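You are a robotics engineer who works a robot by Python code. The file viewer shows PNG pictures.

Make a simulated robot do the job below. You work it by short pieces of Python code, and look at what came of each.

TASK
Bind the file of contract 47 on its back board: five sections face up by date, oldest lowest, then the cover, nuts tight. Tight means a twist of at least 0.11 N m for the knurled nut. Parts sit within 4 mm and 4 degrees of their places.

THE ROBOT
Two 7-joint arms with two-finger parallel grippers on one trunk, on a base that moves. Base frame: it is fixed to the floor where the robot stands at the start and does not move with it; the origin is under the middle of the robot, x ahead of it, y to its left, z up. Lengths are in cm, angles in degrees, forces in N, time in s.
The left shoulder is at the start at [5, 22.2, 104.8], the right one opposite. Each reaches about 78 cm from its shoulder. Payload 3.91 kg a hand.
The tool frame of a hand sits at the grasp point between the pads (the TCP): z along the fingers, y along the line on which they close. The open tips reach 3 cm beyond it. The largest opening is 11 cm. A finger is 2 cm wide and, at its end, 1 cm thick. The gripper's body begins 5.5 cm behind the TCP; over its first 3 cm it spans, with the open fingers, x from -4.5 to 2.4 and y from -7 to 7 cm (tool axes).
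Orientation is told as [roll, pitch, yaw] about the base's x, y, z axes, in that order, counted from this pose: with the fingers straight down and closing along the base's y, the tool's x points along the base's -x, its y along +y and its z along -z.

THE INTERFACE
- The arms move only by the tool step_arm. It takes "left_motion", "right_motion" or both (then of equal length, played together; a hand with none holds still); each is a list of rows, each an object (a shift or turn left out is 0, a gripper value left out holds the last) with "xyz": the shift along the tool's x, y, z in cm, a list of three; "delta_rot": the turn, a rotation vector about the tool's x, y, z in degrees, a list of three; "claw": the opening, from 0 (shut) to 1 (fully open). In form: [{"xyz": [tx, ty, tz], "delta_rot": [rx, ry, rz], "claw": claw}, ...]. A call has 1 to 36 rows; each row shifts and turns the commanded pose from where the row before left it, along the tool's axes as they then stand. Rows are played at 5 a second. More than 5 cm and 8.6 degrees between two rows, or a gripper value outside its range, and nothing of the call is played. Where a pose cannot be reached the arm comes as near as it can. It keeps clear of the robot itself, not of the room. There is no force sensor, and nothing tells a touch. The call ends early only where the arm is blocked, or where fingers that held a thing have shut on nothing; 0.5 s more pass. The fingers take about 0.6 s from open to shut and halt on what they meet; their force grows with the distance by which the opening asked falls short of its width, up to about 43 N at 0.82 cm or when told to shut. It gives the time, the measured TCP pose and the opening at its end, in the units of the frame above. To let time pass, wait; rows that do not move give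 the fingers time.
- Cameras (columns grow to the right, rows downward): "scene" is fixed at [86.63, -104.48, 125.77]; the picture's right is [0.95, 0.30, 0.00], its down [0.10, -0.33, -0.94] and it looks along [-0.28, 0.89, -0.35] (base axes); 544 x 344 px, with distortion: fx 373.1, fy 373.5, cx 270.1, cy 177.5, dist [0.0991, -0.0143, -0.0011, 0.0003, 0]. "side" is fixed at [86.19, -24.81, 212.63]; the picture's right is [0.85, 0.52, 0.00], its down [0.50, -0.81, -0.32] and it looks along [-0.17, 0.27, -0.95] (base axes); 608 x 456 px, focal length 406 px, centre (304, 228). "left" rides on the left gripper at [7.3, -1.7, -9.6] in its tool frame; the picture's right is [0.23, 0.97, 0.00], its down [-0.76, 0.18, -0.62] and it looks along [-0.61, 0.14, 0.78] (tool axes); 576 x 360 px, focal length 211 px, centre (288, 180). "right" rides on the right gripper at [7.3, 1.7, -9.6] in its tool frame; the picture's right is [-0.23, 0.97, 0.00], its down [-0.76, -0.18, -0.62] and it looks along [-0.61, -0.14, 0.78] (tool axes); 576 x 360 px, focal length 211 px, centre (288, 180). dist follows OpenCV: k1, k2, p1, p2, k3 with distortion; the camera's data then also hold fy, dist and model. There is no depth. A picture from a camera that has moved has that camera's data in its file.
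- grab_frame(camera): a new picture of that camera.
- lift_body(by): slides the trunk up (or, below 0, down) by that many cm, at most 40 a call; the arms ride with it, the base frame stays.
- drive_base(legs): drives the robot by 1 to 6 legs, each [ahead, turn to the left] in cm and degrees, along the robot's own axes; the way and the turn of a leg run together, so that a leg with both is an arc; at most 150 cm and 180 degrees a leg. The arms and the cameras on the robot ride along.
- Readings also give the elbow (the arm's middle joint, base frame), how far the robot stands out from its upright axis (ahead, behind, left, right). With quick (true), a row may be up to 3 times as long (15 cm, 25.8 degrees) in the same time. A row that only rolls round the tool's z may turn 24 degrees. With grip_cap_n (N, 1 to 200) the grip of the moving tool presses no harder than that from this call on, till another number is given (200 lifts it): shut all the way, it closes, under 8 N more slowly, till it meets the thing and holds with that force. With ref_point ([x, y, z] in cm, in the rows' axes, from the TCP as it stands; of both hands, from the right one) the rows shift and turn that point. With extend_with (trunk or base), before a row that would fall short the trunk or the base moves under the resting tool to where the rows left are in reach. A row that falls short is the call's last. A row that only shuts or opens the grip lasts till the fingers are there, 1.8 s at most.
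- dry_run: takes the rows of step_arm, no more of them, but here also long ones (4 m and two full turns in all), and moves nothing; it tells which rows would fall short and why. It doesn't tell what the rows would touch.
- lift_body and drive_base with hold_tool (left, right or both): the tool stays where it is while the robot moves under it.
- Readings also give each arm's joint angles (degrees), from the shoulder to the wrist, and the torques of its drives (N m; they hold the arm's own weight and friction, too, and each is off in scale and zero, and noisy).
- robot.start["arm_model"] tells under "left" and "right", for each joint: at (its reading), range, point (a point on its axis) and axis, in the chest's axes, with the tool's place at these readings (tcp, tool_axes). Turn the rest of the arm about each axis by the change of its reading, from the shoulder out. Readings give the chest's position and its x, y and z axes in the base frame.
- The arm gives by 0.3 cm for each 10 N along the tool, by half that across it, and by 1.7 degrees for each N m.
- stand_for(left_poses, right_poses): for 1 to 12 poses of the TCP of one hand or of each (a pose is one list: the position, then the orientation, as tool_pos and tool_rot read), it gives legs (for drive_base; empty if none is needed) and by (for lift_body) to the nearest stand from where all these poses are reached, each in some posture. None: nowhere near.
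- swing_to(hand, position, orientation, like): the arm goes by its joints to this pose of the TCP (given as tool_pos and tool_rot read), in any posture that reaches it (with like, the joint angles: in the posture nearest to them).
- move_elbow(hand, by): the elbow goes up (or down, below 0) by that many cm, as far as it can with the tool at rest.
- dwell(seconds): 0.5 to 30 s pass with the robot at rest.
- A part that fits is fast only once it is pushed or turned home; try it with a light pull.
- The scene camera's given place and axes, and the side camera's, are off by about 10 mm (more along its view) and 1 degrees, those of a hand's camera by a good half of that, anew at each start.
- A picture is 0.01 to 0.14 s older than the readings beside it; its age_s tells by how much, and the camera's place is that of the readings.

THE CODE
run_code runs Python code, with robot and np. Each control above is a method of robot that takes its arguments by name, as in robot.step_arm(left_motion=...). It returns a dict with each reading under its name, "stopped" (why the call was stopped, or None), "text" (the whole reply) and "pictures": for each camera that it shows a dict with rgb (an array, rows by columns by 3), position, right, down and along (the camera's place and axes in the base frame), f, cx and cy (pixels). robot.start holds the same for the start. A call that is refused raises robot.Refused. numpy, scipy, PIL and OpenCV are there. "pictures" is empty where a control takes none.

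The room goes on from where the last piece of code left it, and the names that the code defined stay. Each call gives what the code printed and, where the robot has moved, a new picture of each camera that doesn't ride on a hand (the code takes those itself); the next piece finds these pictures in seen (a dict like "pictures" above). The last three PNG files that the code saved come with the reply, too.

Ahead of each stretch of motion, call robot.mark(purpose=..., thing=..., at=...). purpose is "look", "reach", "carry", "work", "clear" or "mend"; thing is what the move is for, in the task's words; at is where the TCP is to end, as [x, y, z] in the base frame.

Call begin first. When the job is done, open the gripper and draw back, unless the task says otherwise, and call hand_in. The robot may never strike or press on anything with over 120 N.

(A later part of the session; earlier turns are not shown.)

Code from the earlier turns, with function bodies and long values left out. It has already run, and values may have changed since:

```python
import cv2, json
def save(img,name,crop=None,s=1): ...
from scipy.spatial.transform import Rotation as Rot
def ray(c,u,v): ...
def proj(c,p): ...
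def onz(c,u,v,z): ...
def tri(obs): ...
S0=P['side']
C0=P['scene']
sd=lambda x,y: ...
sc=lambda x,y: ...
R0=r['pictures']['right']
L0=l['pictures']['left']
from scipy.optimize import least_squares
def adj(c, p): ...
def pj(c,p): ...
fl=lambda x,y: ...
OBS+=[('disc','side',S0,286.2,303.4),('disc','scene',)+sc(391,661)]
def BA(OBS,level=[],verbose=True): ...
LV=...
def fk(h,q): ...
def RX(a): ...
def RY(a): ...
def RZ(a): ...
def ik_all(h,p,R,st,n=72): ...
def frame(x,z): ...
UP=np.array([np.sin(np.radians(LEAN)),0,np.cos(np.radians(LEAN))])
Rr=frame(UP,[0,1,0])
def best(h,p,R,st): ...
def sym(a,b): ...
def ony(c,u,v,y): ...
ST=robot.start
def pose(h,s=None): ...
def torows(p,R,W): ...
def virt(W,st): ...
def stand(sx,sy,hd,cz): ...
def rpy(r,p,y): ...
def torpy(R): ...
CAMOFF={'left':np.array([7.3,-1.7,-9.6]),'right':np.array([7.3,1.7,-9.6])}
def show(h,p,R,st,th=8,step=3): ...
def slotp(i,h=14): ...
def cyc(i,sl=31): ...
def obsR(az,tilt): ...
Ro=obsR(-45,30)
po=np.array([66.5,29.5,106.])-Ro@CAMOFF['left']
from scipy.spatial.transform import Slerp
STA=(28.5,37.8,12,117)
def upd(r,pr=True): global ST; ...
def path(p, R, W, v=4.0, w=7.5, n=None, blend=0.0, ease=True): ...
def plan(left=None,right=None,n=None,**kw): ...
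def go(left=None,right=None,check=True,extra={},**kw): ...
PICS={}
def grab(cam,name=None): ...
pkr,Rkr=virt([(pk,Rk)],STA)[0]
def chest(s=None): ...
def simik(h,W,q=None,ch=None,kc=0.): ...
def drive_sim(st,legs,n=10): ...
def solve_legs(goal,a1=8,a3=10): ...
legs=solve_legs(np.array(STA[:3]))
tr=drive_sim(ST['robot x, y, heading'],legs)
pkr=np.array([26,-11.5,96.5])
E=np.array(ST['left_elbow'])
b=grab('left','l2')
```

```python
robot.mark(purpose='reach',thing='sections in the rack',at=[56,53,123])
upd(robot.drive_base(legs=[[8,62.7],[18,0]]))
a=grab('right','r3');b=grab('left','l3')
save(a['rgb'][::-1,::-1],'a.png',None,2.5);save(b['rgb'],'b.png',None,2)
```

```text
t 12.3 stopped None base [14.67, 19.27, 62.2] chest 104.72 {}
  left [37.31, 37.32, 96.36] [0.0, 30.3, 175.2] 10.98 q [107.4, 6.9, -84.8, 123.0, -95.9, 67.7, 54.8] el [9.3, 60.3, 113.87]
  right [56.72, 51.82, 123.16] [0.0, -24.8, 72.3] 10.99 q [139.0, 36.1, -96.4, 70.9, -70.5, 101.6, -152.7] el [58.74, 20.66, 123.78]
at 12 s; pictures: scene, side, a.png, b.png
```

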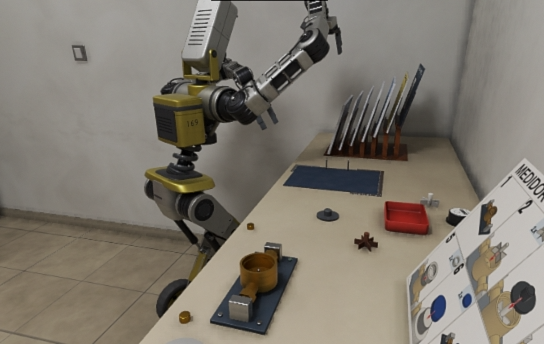

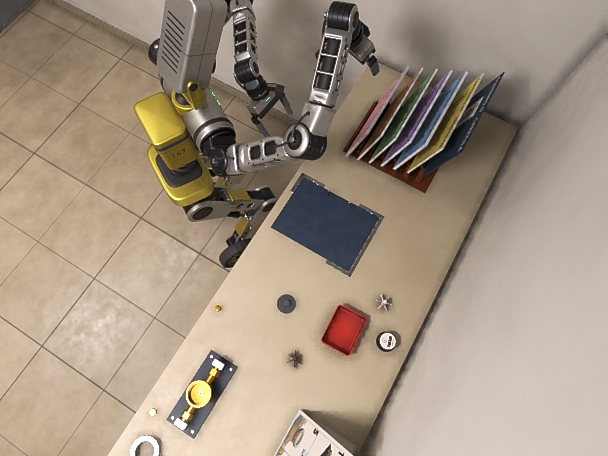

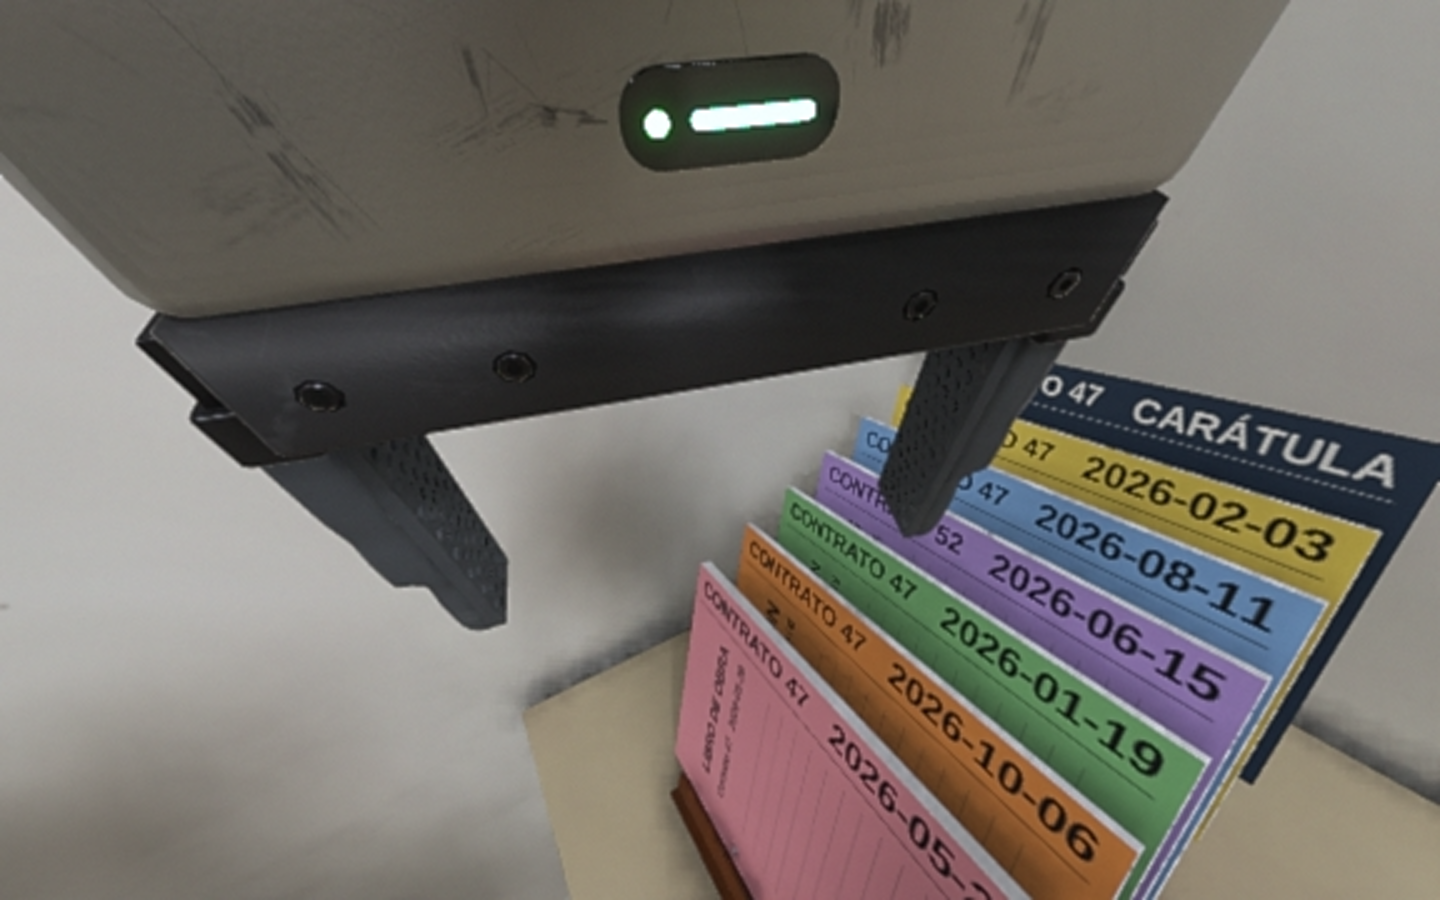

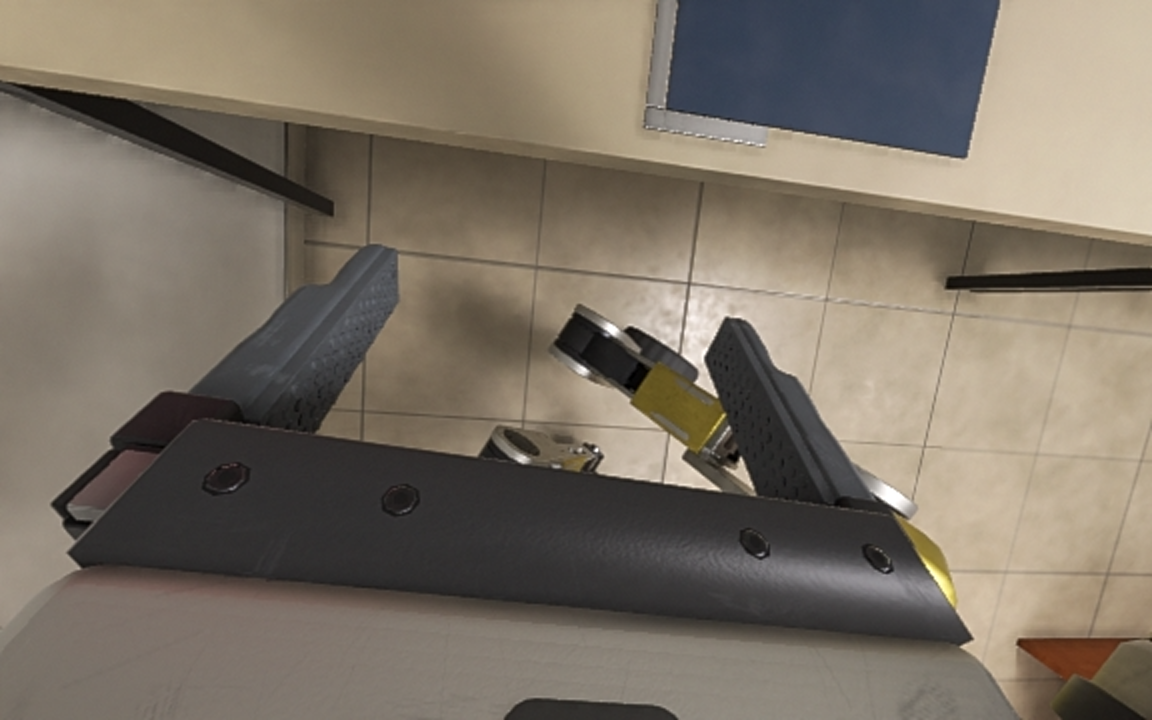

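```python
st=ST['robot x, y, heading']
mk=lambda v:[[float(v[1]),float(v[0])],[10.,float(STA[2]-st[2]-v[0])]]
s=least_squares(lambda v:drive_sim(st,mk(v))[-1,:2]-STA[:2],[0,14]);legs=mk(s.x);print(legs)
robot.mark(purpose='reach',thing='sections in the rack',at=[80,26,135])
upd(robot.lift_body(by=12.3))
a=grab('right','r4');b=grab('left','l4')
upd(robot.drive_base(legs=legs))
a2=grab('right','r5');b2=grab('left','l5')
save(a['rgb'][::-1,::-1],'a.png',None,2);save(a2['rgb'][::-1,::-1],'b.png',None,2);save(np.vstack([b['rgb'][:250],b2['rgb'][:270]]),'c.png',None,2)
```

```text
[[14.015087748848883, 2.531555438791548], [10.0, -52.73155543879155]]
t 14.4 stopped None base [14.7, 19.32, 62.2] chest 117.11 {}
  left [37.34, 37.23, 108.62] [0.0, 30.3, 175.1] 10.98 q [107.4, 6.9, -84.9, 123.0, -96.0, 67.7, 54.9] el [9.31, 60.35, 126.34]
  right [56.95, 51.87, 135.3] [0.0, -24.7, 72.2] 10.99 q [138.9, 36.1, -96.3, 71.0, -70.5, 101.6, -152.5] el [58.73, 21.01, 135.92]
t 18.2 stopped None base [28.77, 38.62, 12.6] chest 117.1 {}
  left [56.59, 32.63, 108.62] [-0.1, 30.2, 125.6] 10.98 q [107.5, 6.9, -84.8, 123.0, -95.9, 67.8, 54.8] el [55.9, 69.16, 126.1]
  right [80.44, 27.22, 135.31] [0.0, -24.9, 22.9] 10.99 q [138.9, 36.2, -96.2, 71.1, -70.6, 101.7, -152.6] el [58.26, 5.84, 135.79]
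at 18 s; pictures: scene, side, a.png, b.png, c.png
```

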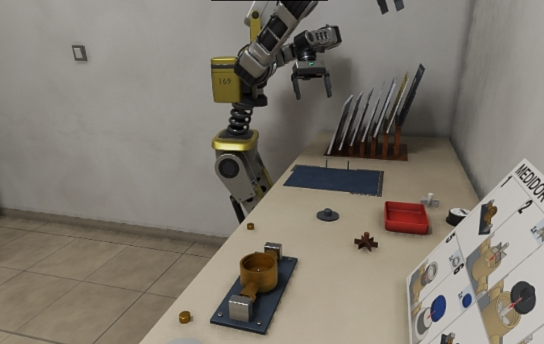

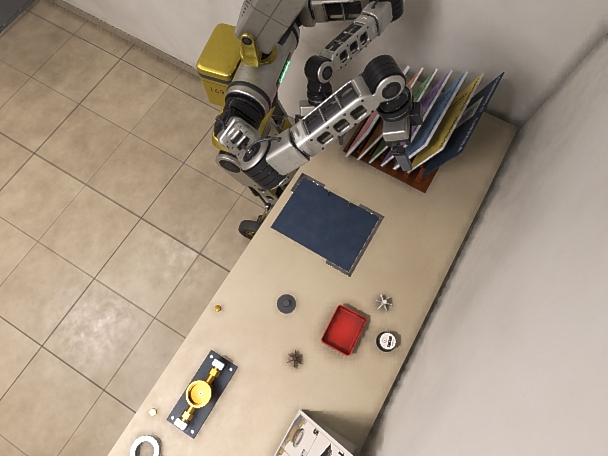

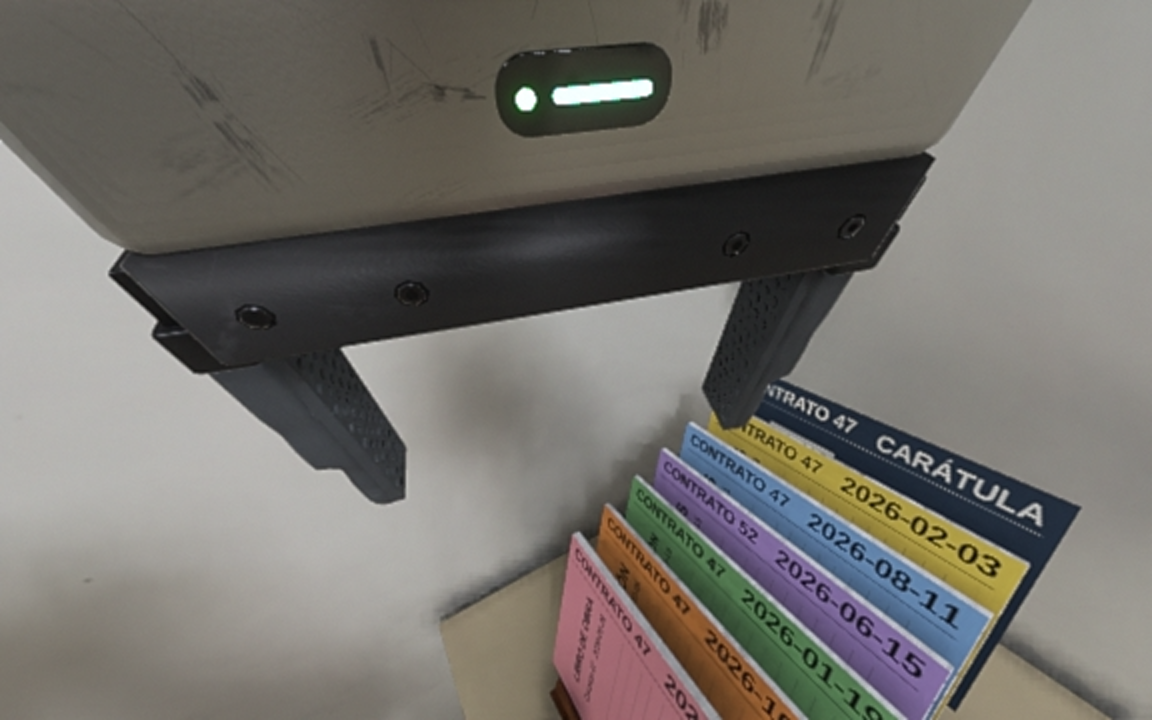

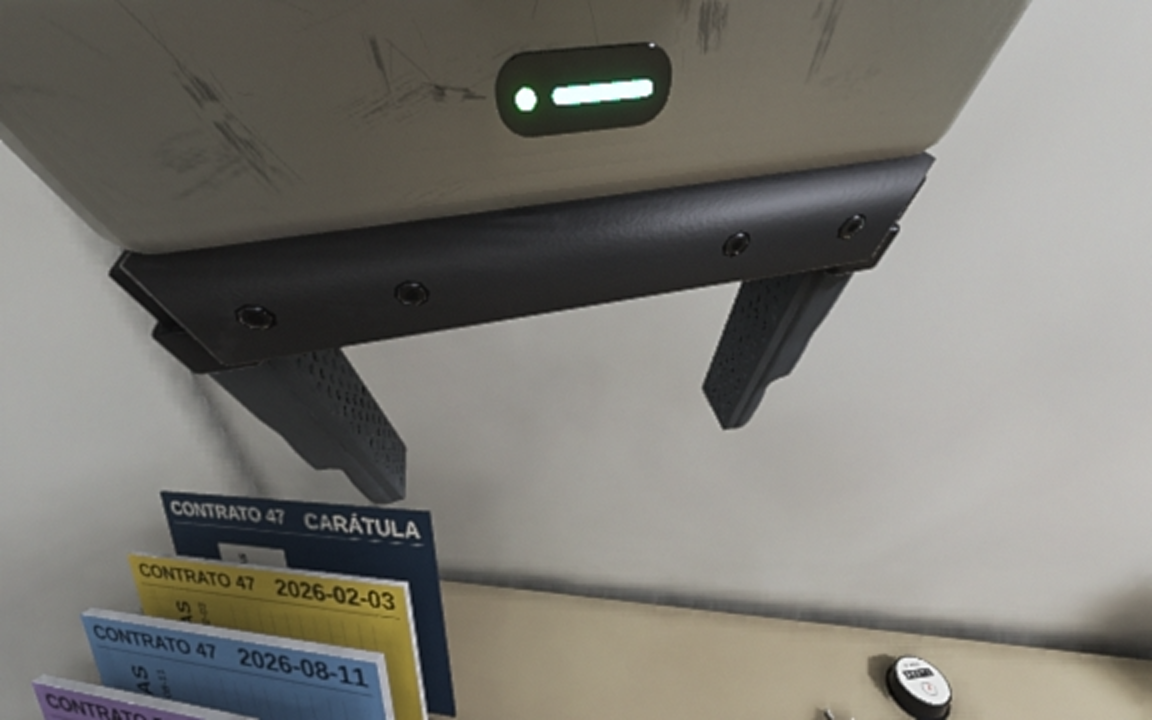

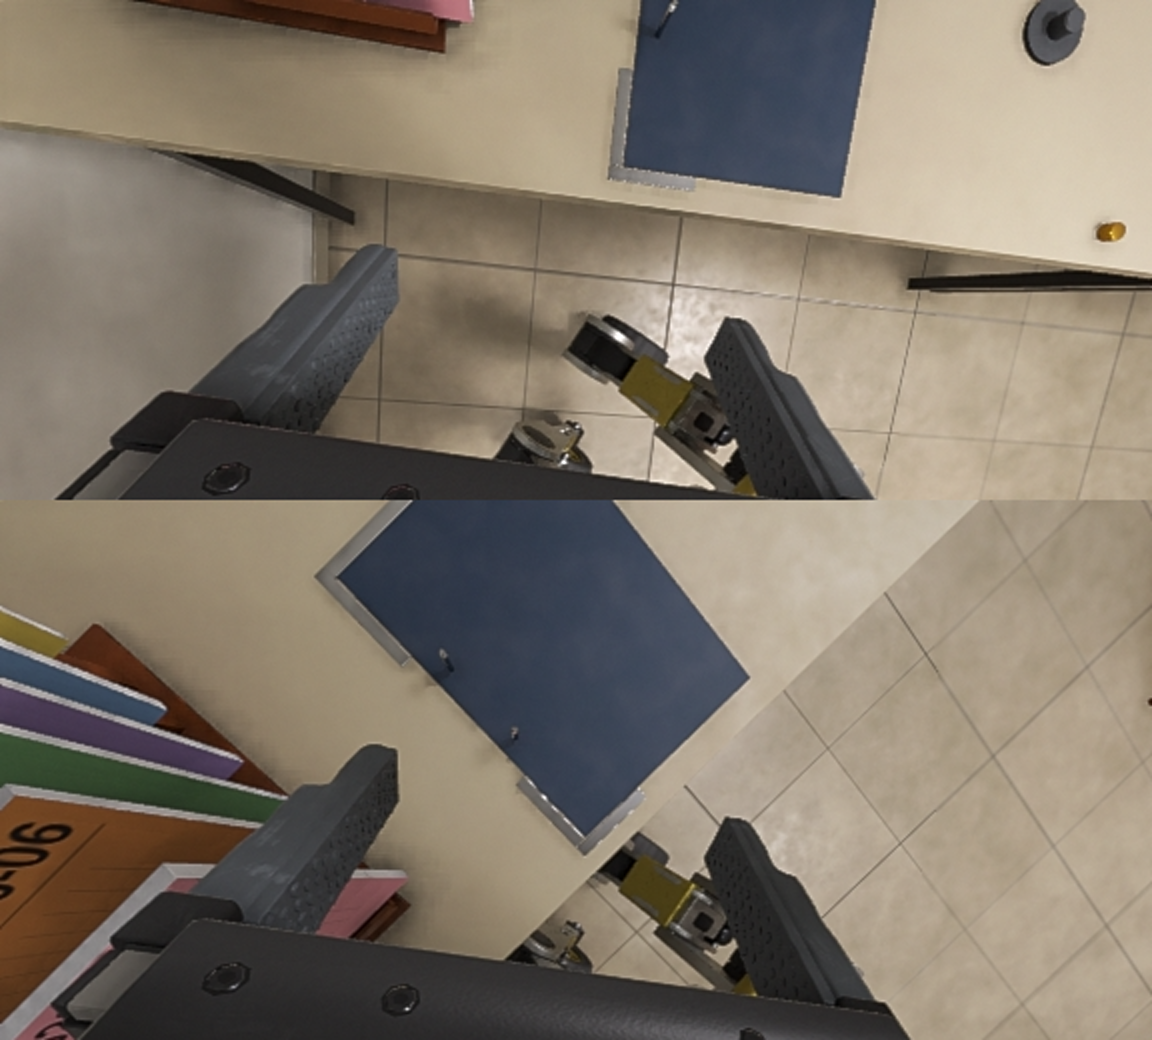

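```python
pre=slotp(2)+[0,-11,0]
print(robot.dry_run(right_motion=torows(*pose('right'),[(pre,Rr)]+cyc(2)[1:-1]))['text'])
robot.mark(purpose='reach',thing='section 2026-01-19',at=[float(v) for v in slotp(2)])
Rm=Slerp([0,1],Rot.from_matrix([pose('right')[1],Rr]))(.75).as_matrix()
r_=go(right=[(pre+[3,-7,7],Rm,2.2),(pre,Rr,2.2)],blend=2.5)
a=grab('right','r6');b=grab('left','l6')
save(a['rgb'],'a.png',None,2.5);save(b['rgb'],'b.png',None,2)
```

```text
every row is in reach
rows 23
t 23.1 stopped None base [28.78, 38.62, 12.6] chest 117.11 {"right joints allow a turn about the tool's z of": [310.0, -120.0]}
  left [56.6, 32.6, 108.61] [0.0, 30.2, 125.6] 10.98 q [107.4, 6.9, -84.8, 123.0, -95.9, 67.8, 54.8] el [55.84, 68.94, 126.22]
  right [73.75, 34.4, 99.18] [-90.1, 76.0, 179.6] 2.18 q [69.5, 64.9, -99.3, 103.3, 15.5, 41.4, -115.3] el [57.38, -4.82, 111.62]
at 23 s; pictures: scene, side, a.png, b.png
```

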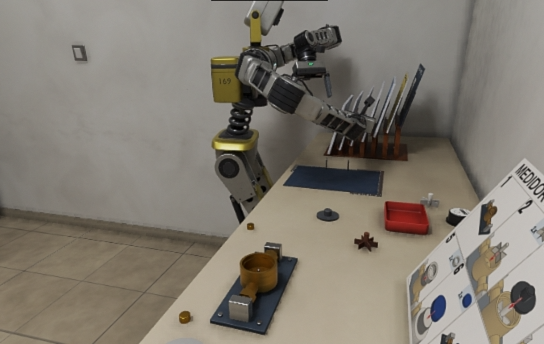

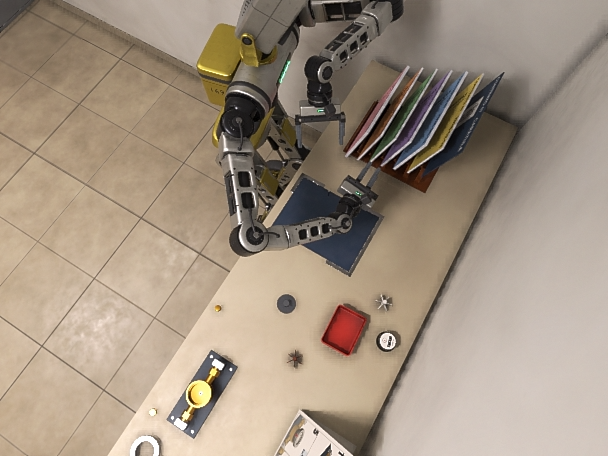

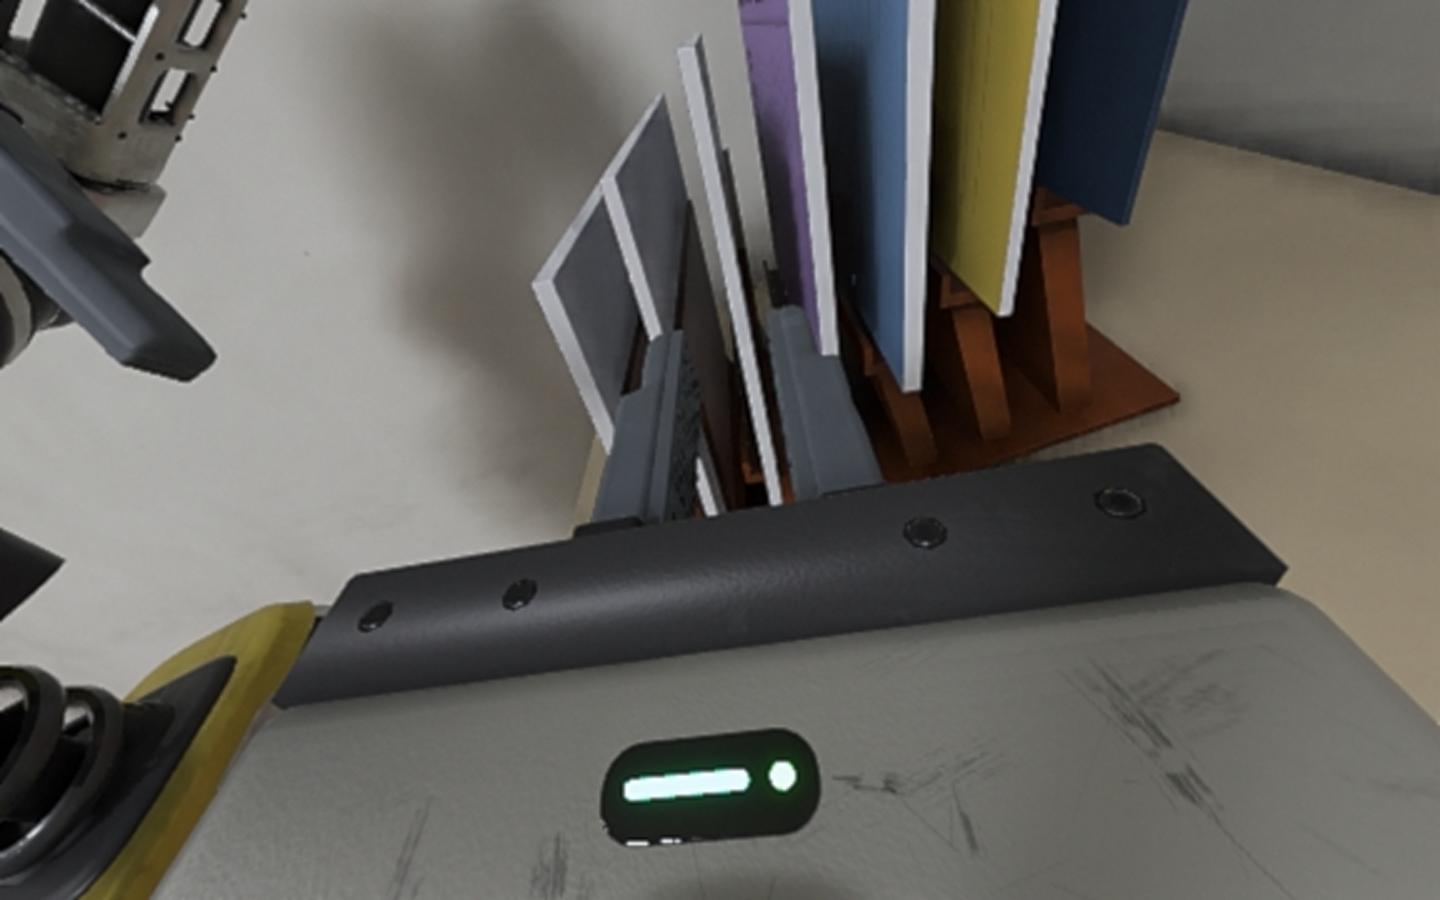

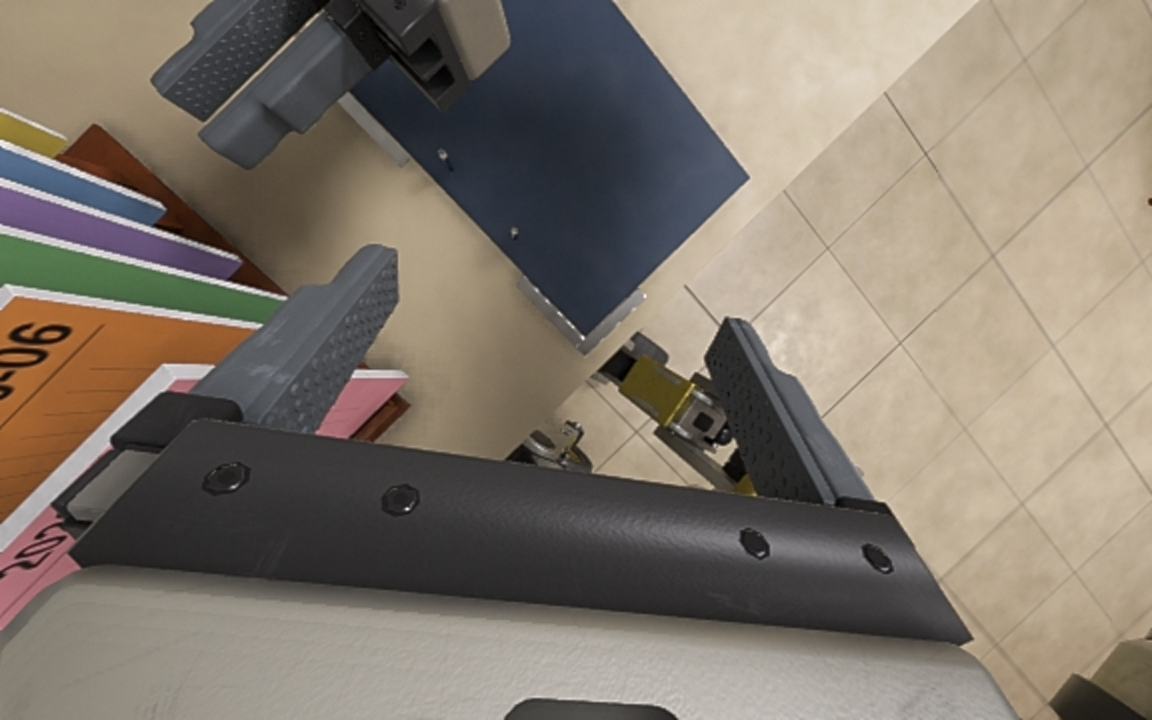

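```python
for n,c,cam in(('r0',R0,'right'),('l0',L0,'left'),('s0',S0,'side'),('c0',C0,'scene')): c['cam']=cam;c['st']=dict(robot.start);PICS[n]=c
def U(n,xy,s,flip=False,off=(0,0)):
    u,v=(xy[0]-off[0]+.5)/s-.5,(xy[1]-off[1]+.5)/s-.5
    if flip:u,v=575-u,359-v
    return (PICS[n]['cam'],PICS[n],u,v)
O2=[o for o in OBS if not(o[1]=='right' and o[0] in('pink top R',))]
def add(n,s,flip,d,off=(0,0)):
    for k,xy in d.items(): O2.append((k,)+U(n,xy,s,flip,off))
add('r1',2,True,{'frame far right':(402,533),'frame far left':(243,549),'post1 base':(144,701),'post1 top':(122,680),'post2 base':(198,628),'post2 top':(183,607),'rack far':(188,517),'cover topR':(94,325),'cover bot':(139,471),'yellow bot':(116,507),'blue bot':(92,542),'purple bot':(70,582),'green bot':(42,625),'disc':(511,605)})
add('r3',2.5,True,{'pink top L':(707,562),'orange topL':(751,523),'green topL':(791,486),'purple topL':(828,450),'blue topL':(864,416),'table far L near':(524,712),'cover bot':(1252,783)})
add('r4',2,True,{'pink top L':(576,532),'orange topL':(608,504),'green topL':(637,475),'purple topL':(665,448),'blue topL':(691,422),'table far L near':(440,622),'cover bot':(956,709),'cover topR':(1081,508)})
add('r5',2,True,{'cover topL':(161,492),'cover topR':(429,511),'cover bot':(455,715),'yellow topL':(131,552),'blue topL':(85,610),'purple topL':(37,679)})
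add('r6',2.5,False,{'pink top R':(542,284),'cover bot':(1126,224),'yellow bot':(1005,316),'blue bot':(912,390),'rack far':(1179,396)})
add('l3',2,False,{'board near right':(967,157),'frame near left':(644,127)})
add('l4',2,False,{'board near right':(841,197),'frame near left':(609,179),'post1 base':(657,36),'rack near':(445,52),'nut1':(1111,232),'disc':(1053,32),'pink bot R':(471,20)})
add('l5',2,False,{'board near right':(750,677),'frame near left':(585,854),'frame far left':(315,576),'post1 top':(514,731),'post2 top':(442,652),'post2 base':(452,671),'rack far':(96,624),'blue bot':(164,704),'purple bot':(241,758),'pink bot R':(406,874),'pink top R':(168,866)},(0,500))
CP,XP=BA(O2,LV)
```

```text
[[-0.73  0.65  0.62  0.61 -1.07  0.84]
 [ 0.01  0.26  1.14  0.3   0.04  0.3 ]
 [ 0.52 -0.29 -0.11  0.06  0.12  0.26]
 [-0.38  0.55 -0.78 -1.02  0.58  0.11]] 58.404338244872974
blue bot [78.74 45.   89.49]
blue topL [ 83.84  74.79 109.7 ]
board near right [52.23  8.56 80.27]
cover bot [87.91 44.86 93.38]
cover topL [ 93.25  75.5  114.67]
cover topR [ 93.72  44.93 114.62]
disc [ 70.73 -10.75  80.23]
frame far left [83.69 32.24 80.11]
frame far right [83.99  7.64 80.1 ]
frame near left [50.72 31.82 80.11]
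green bot [70.11 45.1  85.31]
green topL [ 75.14  74.52 105.68]
nut1 [ 52.92 -23.45  80.58]
nut2 [ 54.14 -58.31  80.53]
orange bot [65.67 45.23 83.14]
orange topL [ 70.7   74.36 103.69]
pink bot R [61.12 44.94 81.42]
pink top L [ 66.15  74.45 101.74]
pink top R [ 66.69  44.85 101.7 ]
post1 base [63.3 29.  80.4]
post1 top [63.23 29.04 84.53]
post2 base [71.09 29.15 80.35]
post2 top [71.22 29.04 84.47]
purple bot [74.44 45.04 87.29]
purple topL [ 79.45  74.58 107.74]
rack far [91.91 47.68 80.22]
rack near [58.98 47.04 80.31]
table far L far [110.08  90.19  79.82]
table far L near [48.3  89.57 79.74]
yellow bot [83.35 45.34 91.2 ]
yellow topL [ 88.58  75.18 111.31]
at 23 s; pictures: none, as the robot has not moved
```

```python
from scipy.ndimage import map_coordinates
def cam(n):
    c=PICS[n] if isinstance(n,str) else n;return adj(c,CP[c['cam']])
def onplane(c,u,v,p0,nrm):
    o,d=ray(c,u,v);nrm=np.array(nrm,float);return o+d*((np.array(p0)-o)@nrm)/(d@nrm)
def zoom(c,box,s,P3=[],P2=[],grid=0,gain=1):
    x0,y0,x1,y1=[int(v) for v in box];im=np.pad(c['rgb'],((100,100),(100,100),(0,0)))[y0+100:y1+100,x0+100:x1+100]
    im=np.clip(cv2.resize(im,None,fx=s,fy=s,interpolation=cv2.INTER_CUBIC)*float(gain),0,255).astype(np.uint8)
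    T=lambda q:(int(round((q[0]-x0+.5)*s-.5)),int(round((q[1]-y0+.5)*s-.5)))
    for q in [pj(c,p) for p in P3]+list(P2): cv2.circle(im,T(q),2,(255,0,0),-1)
    if grid:
        for x in range(-(-x0//grid)*grid,x1,grid): X=T((x,0))[0];cv2.line(im,(X,0),(X,8),(255,255,0));cv2.putText(im,str(x),(X-12,20),0,.4,(255,255,0))
        for y in range(-(-y0//grid)*grid,y1,grid): Y=T((0,y))[1];cv2.line(im,(0,Y),(8,Y),(255,255,0));cv2.putText(im,str(y),(10,Y+4),0,.4,(255,255,0))
    return im
def ortho(c,p0,ex,ey,xr,yr,res=.05,tick=1,gain=1):
    xs=np.arange(xr[0],xr[1],res);ys=np.arange(yr[1],yr[0],-res)
    G=np.array(p0,float)+xs[None,:,None]*np.array(ex,float)+ys[:,None,None]*np.array(ey,float);uv=pj(c,G).astype(np.float32)
    im=np.clip(cv2.remap(c['rgb'],uv[...,0],uv[...,1],cv2.INTER_CUBIC)*float(gain),0,255).astype(np.uint8)
    if tick:
        for x in np.arange(np.ceil(xr[0]/tick)*tick,xr[1],tick):
            X=int(round((x-xr[0])/res));cv2.putText(im,'%g'%x,(X-6,10),0,.35,(255,255,0))
            for y in np.arange(np.ceil(yr[0]/tick)*tick,yr[1],tick):
                Y=int(round((yr[1]-y)/res));cv2.circle(im,(X,Y),1,(255,0,0),-1);cv2.putText(im,'%g'%y,(0,Y+4),0,.35,(255,255,0))
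    return im
def tool_of(c,h=None): return pose(h or c['cam'],c['st'])
for n,s,sc_ in(('r6',2.5,[(375,616),(519,594),(924,532),(1119,502)]),('l6',2,[(226,478),(400,499),(754,543),(877,558)])):
    for c in (PICS[n],cam(n)):
        p,R=tool_of(c);print(n,'cam in tool',R.T@(c['position']-p),[R.T@(onplane(c,*U(n,q,s)[2:],p+2.4*R[:,0],R[:,0])-p) for q in sc_])
c=cam('r6');p,R=tool_of(c);NR=np.cross([0,1,0],UP)
save(ortho(c,[70.1,45,85.3],NR,UP,(-10,17),(-2,23),.025),'a.png')
ims=[]
for n in('r6','r5','l6'):
    c=cam(n);p,R=tool_of(c);ims.append(ortho(c,p+R[:,0]*1.0,R[:,1],R[:,2],(-8,8),(-5,4.5),.025,gain=1.3))
save(np.vstack(ims),'b.png')
c=cam('l6');p,R=tool_of(c,'right')
save(zoom(c,(60,0,260,100),6,[p+R@[x,y,z] for x in(-1,1) for y in(-2.1,-1.09,1.09) for z in (3,0,-5.5)]),'c.png')
```

```text
r6 cam in tool [ 7.15  1.59 -9.5 ] [array([ 2.4 , -4.11, -5.52]), array([ 2.4 , -2.09, -5.51]), array([ 2.4 ,  2.78, -5.48]), array([ 2.4 ,  4.78, -5.47])]
r6 cam in tool [  7.29   1.23 -10.46] [array([ 2.4 , -4.47, -6.51]), array([ 2.4 , -2.44, -6.5 ]), array([ 2.4 ,  2.48, -6.48]), array([ 2.4 ,  4.52, -6.47])]
l6 cam in tool [ 7.25 -1.82 -9.83] [array([ 2.4 , -4.78, -6.89]), array([ 2.4 , -2.87, -6.87]), array([ 2.4 ,  1.82, -6.83]), array([ 2.4 ,  3.77, -6.82])]
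l6 cam in tool [ 7.66 -1.38 -9.73] [array([ 2.4 , -4.6 , -6.51]), array([ 2.4 , -2.52, -6.5 ]), array([ 2.4 ,  2.57, -6.49]), array([ 2.4 ,  4.67, -6.48])]
at 23 s; pictures: a.png, b.png, c.png
```

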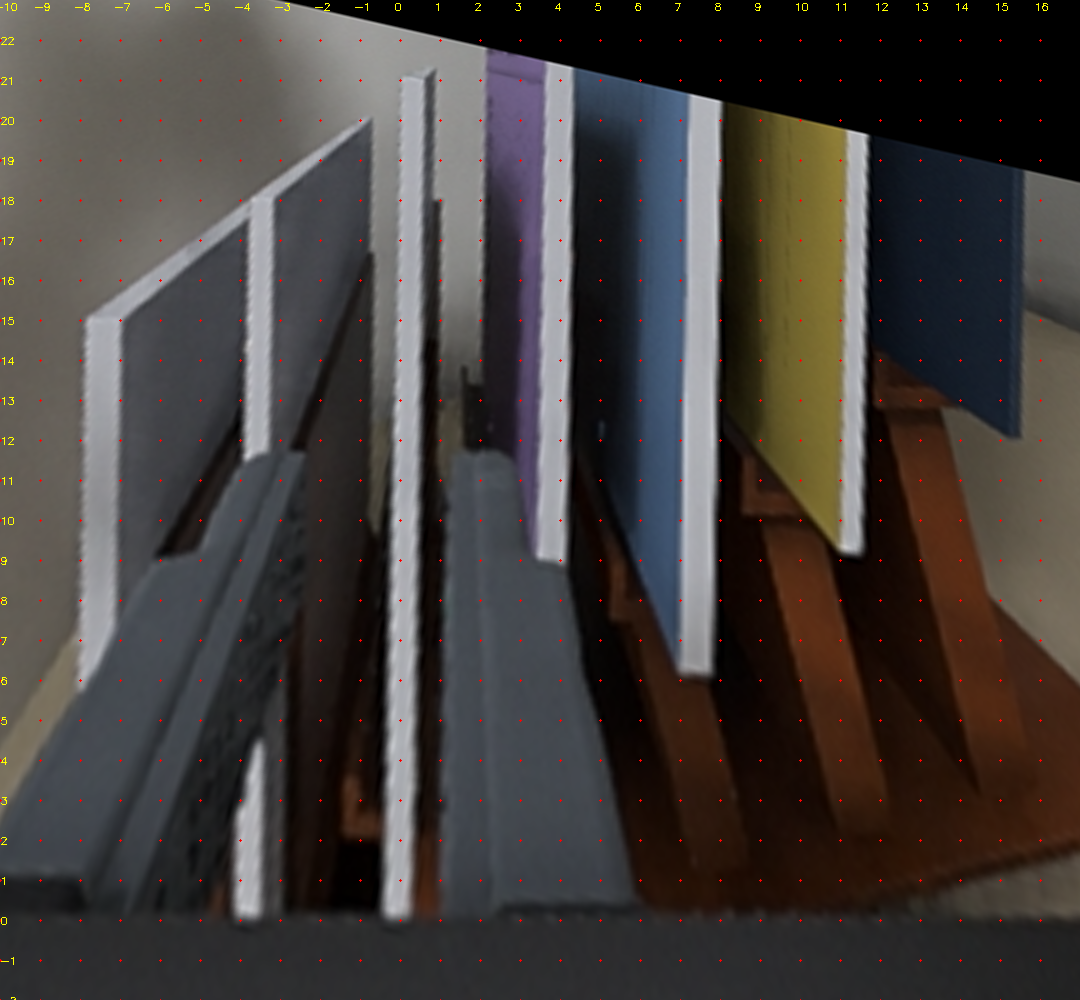

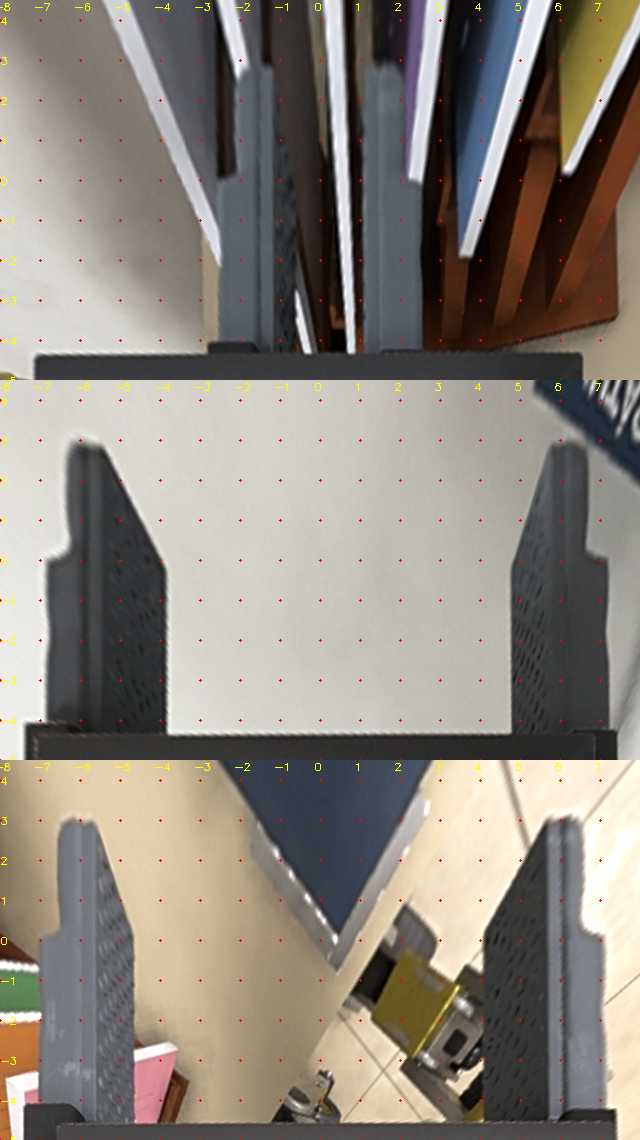

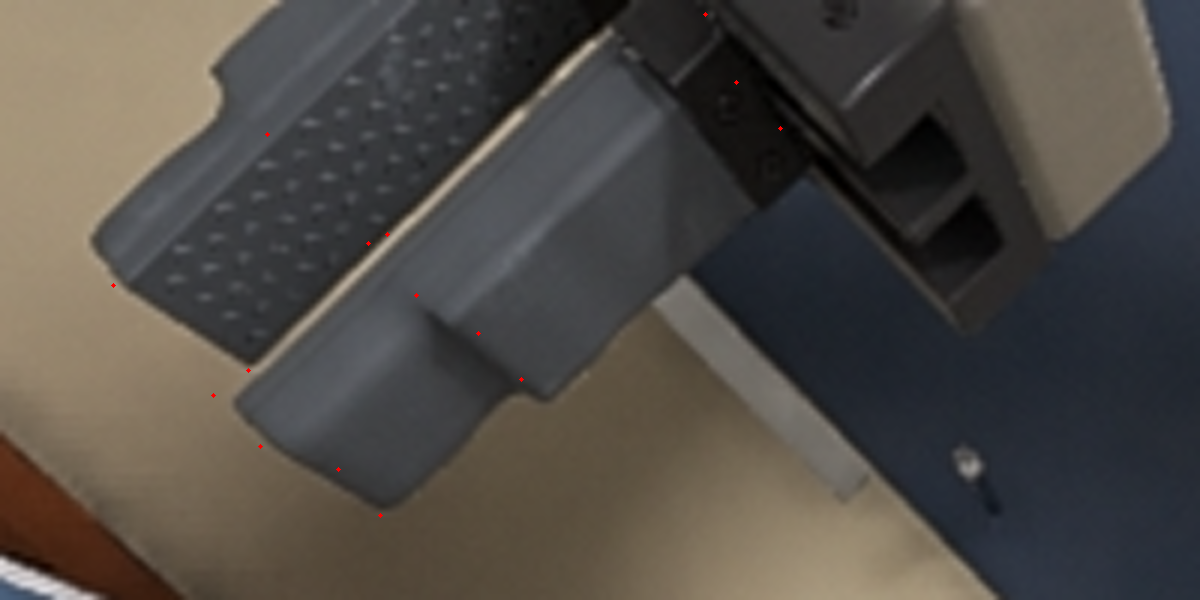

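```python
for n,c in PICS.items():
    if c['cam'] in('left','right'):
        p,R=tool_of(c);M=R.T@np.c_[c['right'],c['down'],c['along']];print(n,R.T@(c['position']-p),Rot.from_matrix(M).as_euler('xyz',degrees=True))
for n,s,L in(('l3',2,[(100,77),(600,155),(1100,228)]),('l4',2,[(100,133),(600,200),(1100,263)]),('l6',2,[(960,18),(800,175),(530,437)])):
    print(n,[onz(cam(n),*U(n,q,s)[2:],79.85) for q in L])
AL=RZ(1)@[0,1,0];UP=RZ(1)@[np.sin(np.radians(15)),0,np.cos(np.radians(15))];NR=np.cross(AL,UP);RO=np.array([70.1,45.05,85.3]);Rr=frame(UP,AL)
ims=[ortho(cam('l5'),RO+n*NR,AL,UP,(-4,6),(-8,24),.04) for n in(-7.9,-4.0,-.3,7.0)]
save(np.hstack(ims),'a.png')
save(ortho(cam('r6'),RO,NR,UP,(-10,17),(-2,23),.025),'b.png')
save(np.hstack([zoom(cam('r0'),(490,105,576,150),8),]),'c.png')
```

```text
r1 [ 7.22  1.74 -9.57] [-38.44  -0.03 103.25]
l1 [ 7.21 -1.59 -9.79] [-38.49  -0.07  76.92]
l2 [ 7.3  -1.79 -9.61] [-38.48   0.05  76.78]
r3 [ 7.29  1.58 -9.37] [-38.61  -0.14 103.18]
l3 [ 7.28 -1.64 -9.74] [-38.64   0.04  76.82]
r4 [ 7.27  1.81 -9.49] [-38.59  -0.03 103.06]
l4 [ 7.41 -1.86 -9.55] [-38.52   0.02  76.87]
r5 [ 7.25  1.81 -9.62] [-38.63  -0.17 103.2 ]
l5 [ 7.25 -1.83 -9.83] [-38.39  -0.03  76.71]
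r6 [ 7.15  1.59 -9.5 ] [-38.62  -0.15 103.11]
l6 [ 7.25 -1.82 -9.83] [-38.39  -0.1   76.72]
r0 [ 7.26  1.69 -9.55] [-38.55  -0.02 103.12]
l0 [ 7.21 -1.58 -9.78] [-38.49  -0.08  76.93]
l3 [array([48.48, 62.9 , 79.85]), array([48.58, 34.43, 79.85]), array([49.06, -4.81, 79.85])]
l4 [array([48.63, 73.65, 79.85]), array([48.95, 32.42, 79.85]), array([ 49.82, -24.16,  79.85])]
l6 [array([ 49.26, -17.14,  79.85]), array([48.85,  4.31, 79.85]), array([48.37, 41.51, 79.85])]
at 23 s; pictures: a.png, b.png, c.png
```

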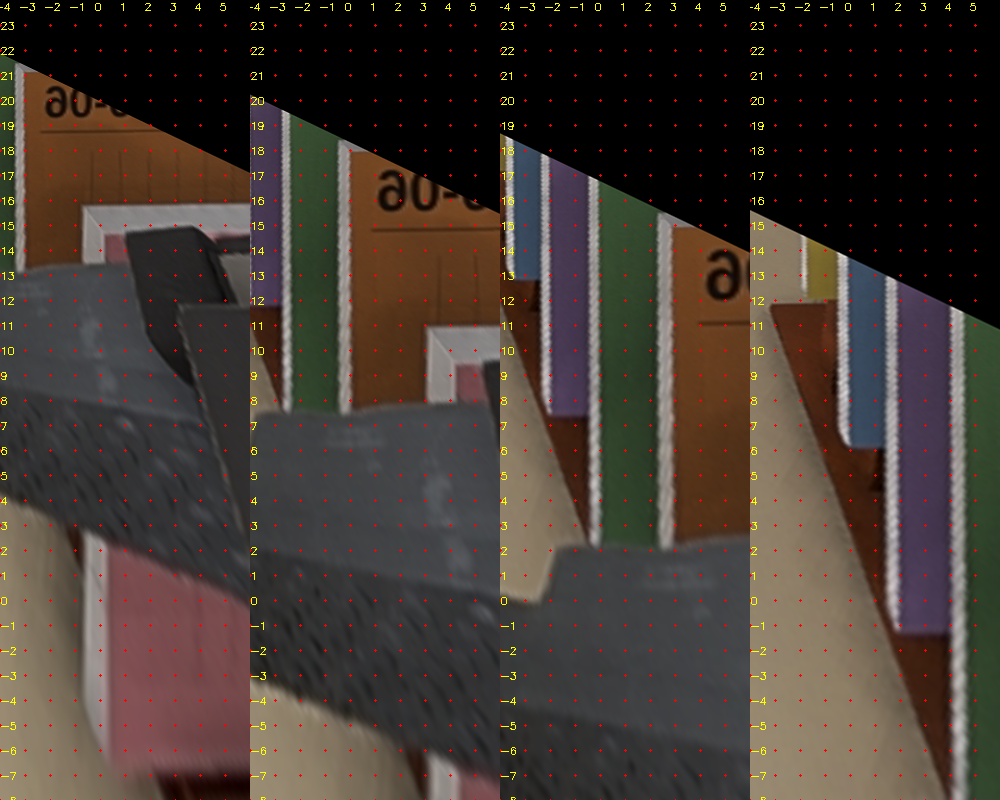

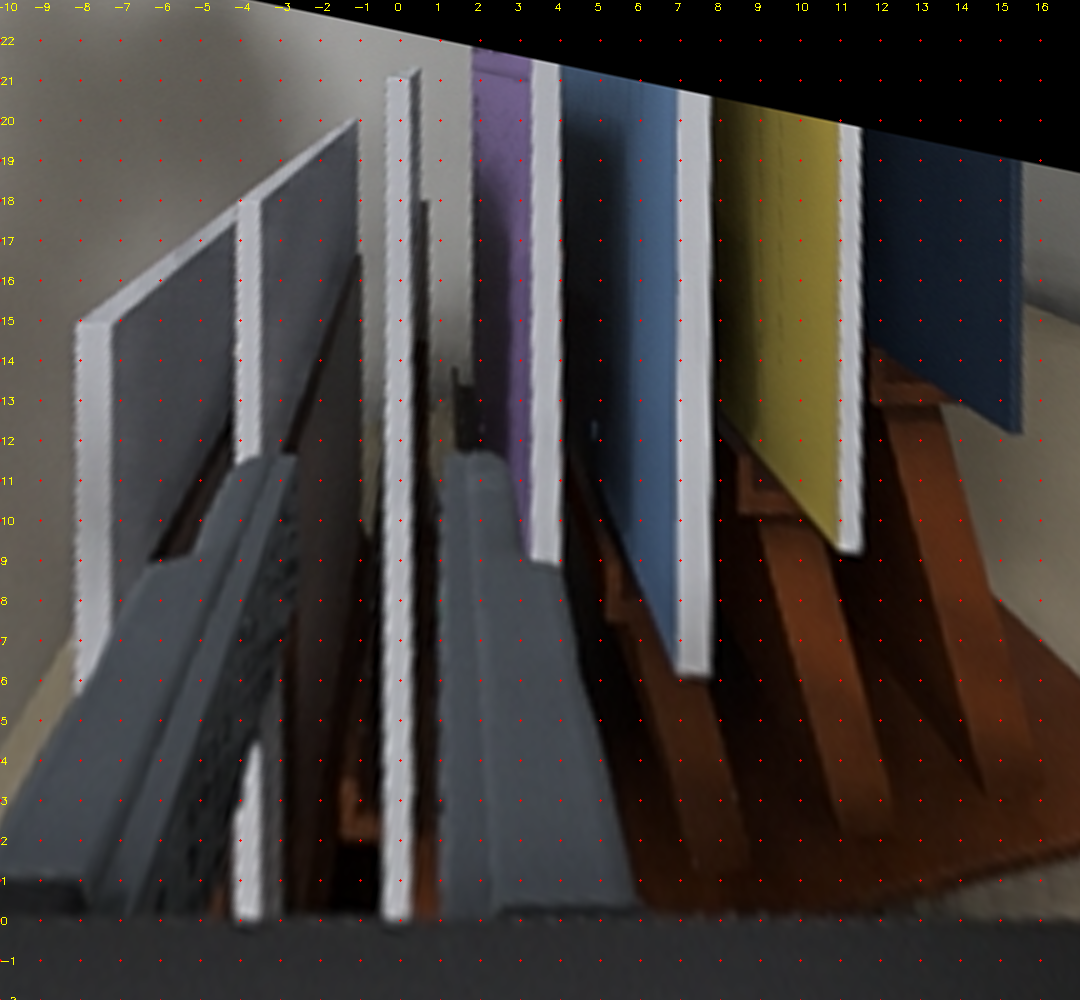

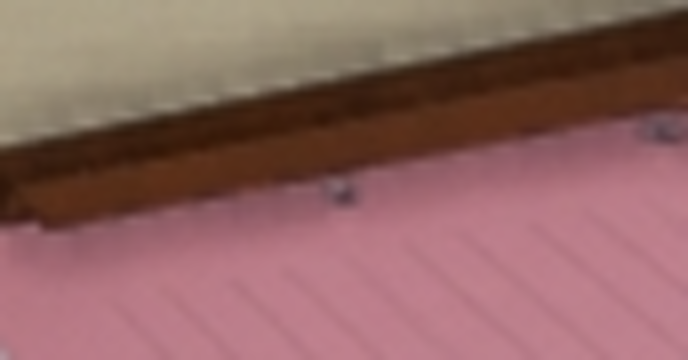

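```python
MNT={'right':Rot.from_euler('xyz',[-38.54,0,103.11],degrees=True).as_matrix(),'left':Rot.from_euler('xyz',[-38.54,0,76.89],degrees=True).as_matrix()}
def nominal(c,w=.6):
    if c['cam'] not in MNT: return c
    p,R=tool_of(c);d=dict(c);d['position']=w*(p+R@CAMOFF[c['cam']])+(1-w)*c['position']
    M=w*R@MNT[c['cam']]+(1-w)*np.c_[c['right'],c['down'],c['along']];d['right'],d['down'],d['along']=M.T;return d
def cam(n,w=.6):
    c=PICS[n] if isinstance(n,str) else n;return adj(nominal(c,w),CP[c['cam']])
SL={'pink':(-7.65,-6.0,.05,.8),'orange':(-3.78,-3.0,.05,.55),'green':(-.02,.1,.05,.55),'blue':(7.4,6.1,.05,.8),'yellow':(11.3,9.15,.05,.55),'cover':(15.1,12.2,-.5,.3)}
def gp(k,h=15,dep=.8): n,u,a,t=SL[k];return RO+n*NR+(u+h)*UP+(a+dep)*AL
F=lambda p:[round(float(v),1) for v in p]
g=gp('green');print(g)
robot.mark(purpose='reach',thing='section 2026-01-19',at=F(g))
go(right=[(g-5.5*AL,Rr),(g,Rr)],v=2.5,blend=.4)
a=grab('right','r7');b=grab('left','l7')
c=cam('r7',1);p,R=tool_of(c);print(R.T@(g-p),Rot.from_matrix(R.T@Rr).as_rotvec(degrees=True))
save(a['rgb'],'a.png',(150,0,430,230),4);save(b['rgb'],'b.png',None,2)
save(ortho(c,p+R[:,0]*1.0,R[:,1],R[:,2],(-6,6),(-5,4.5),.02,gain=1.3),'c.png')
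```

```text
[73.97 45.97 99.89]
rows 7
t 24.9 stopped None base [28.78, 38.62, 12.6] chest 117.1 {"right joints allow a turn about the tool's z of": [320.0, -120.0]}
  left [56.61, 32.6, 108.61] [-0.1, 30.2, 125.6] 10.98 q [107.5, 6.9, -84.8, 123.0, -95.9, 67.8, 54.8] el [55.84, 68.94, 126.22]
  right [73.87, 46.1, 99.94] [-89.1, 75.2, -178.1] 2.18 q [69.3, 47.1, -95.5, 100.2, 18.3, 27.5, -115.1] el [62.8, 2.13, 109.06]
[-0.02  0.11 -0.13] [0.03 0.23 0.2 ]
at 25 s; pictures: scene, side, a.png, b.png, c.png
```

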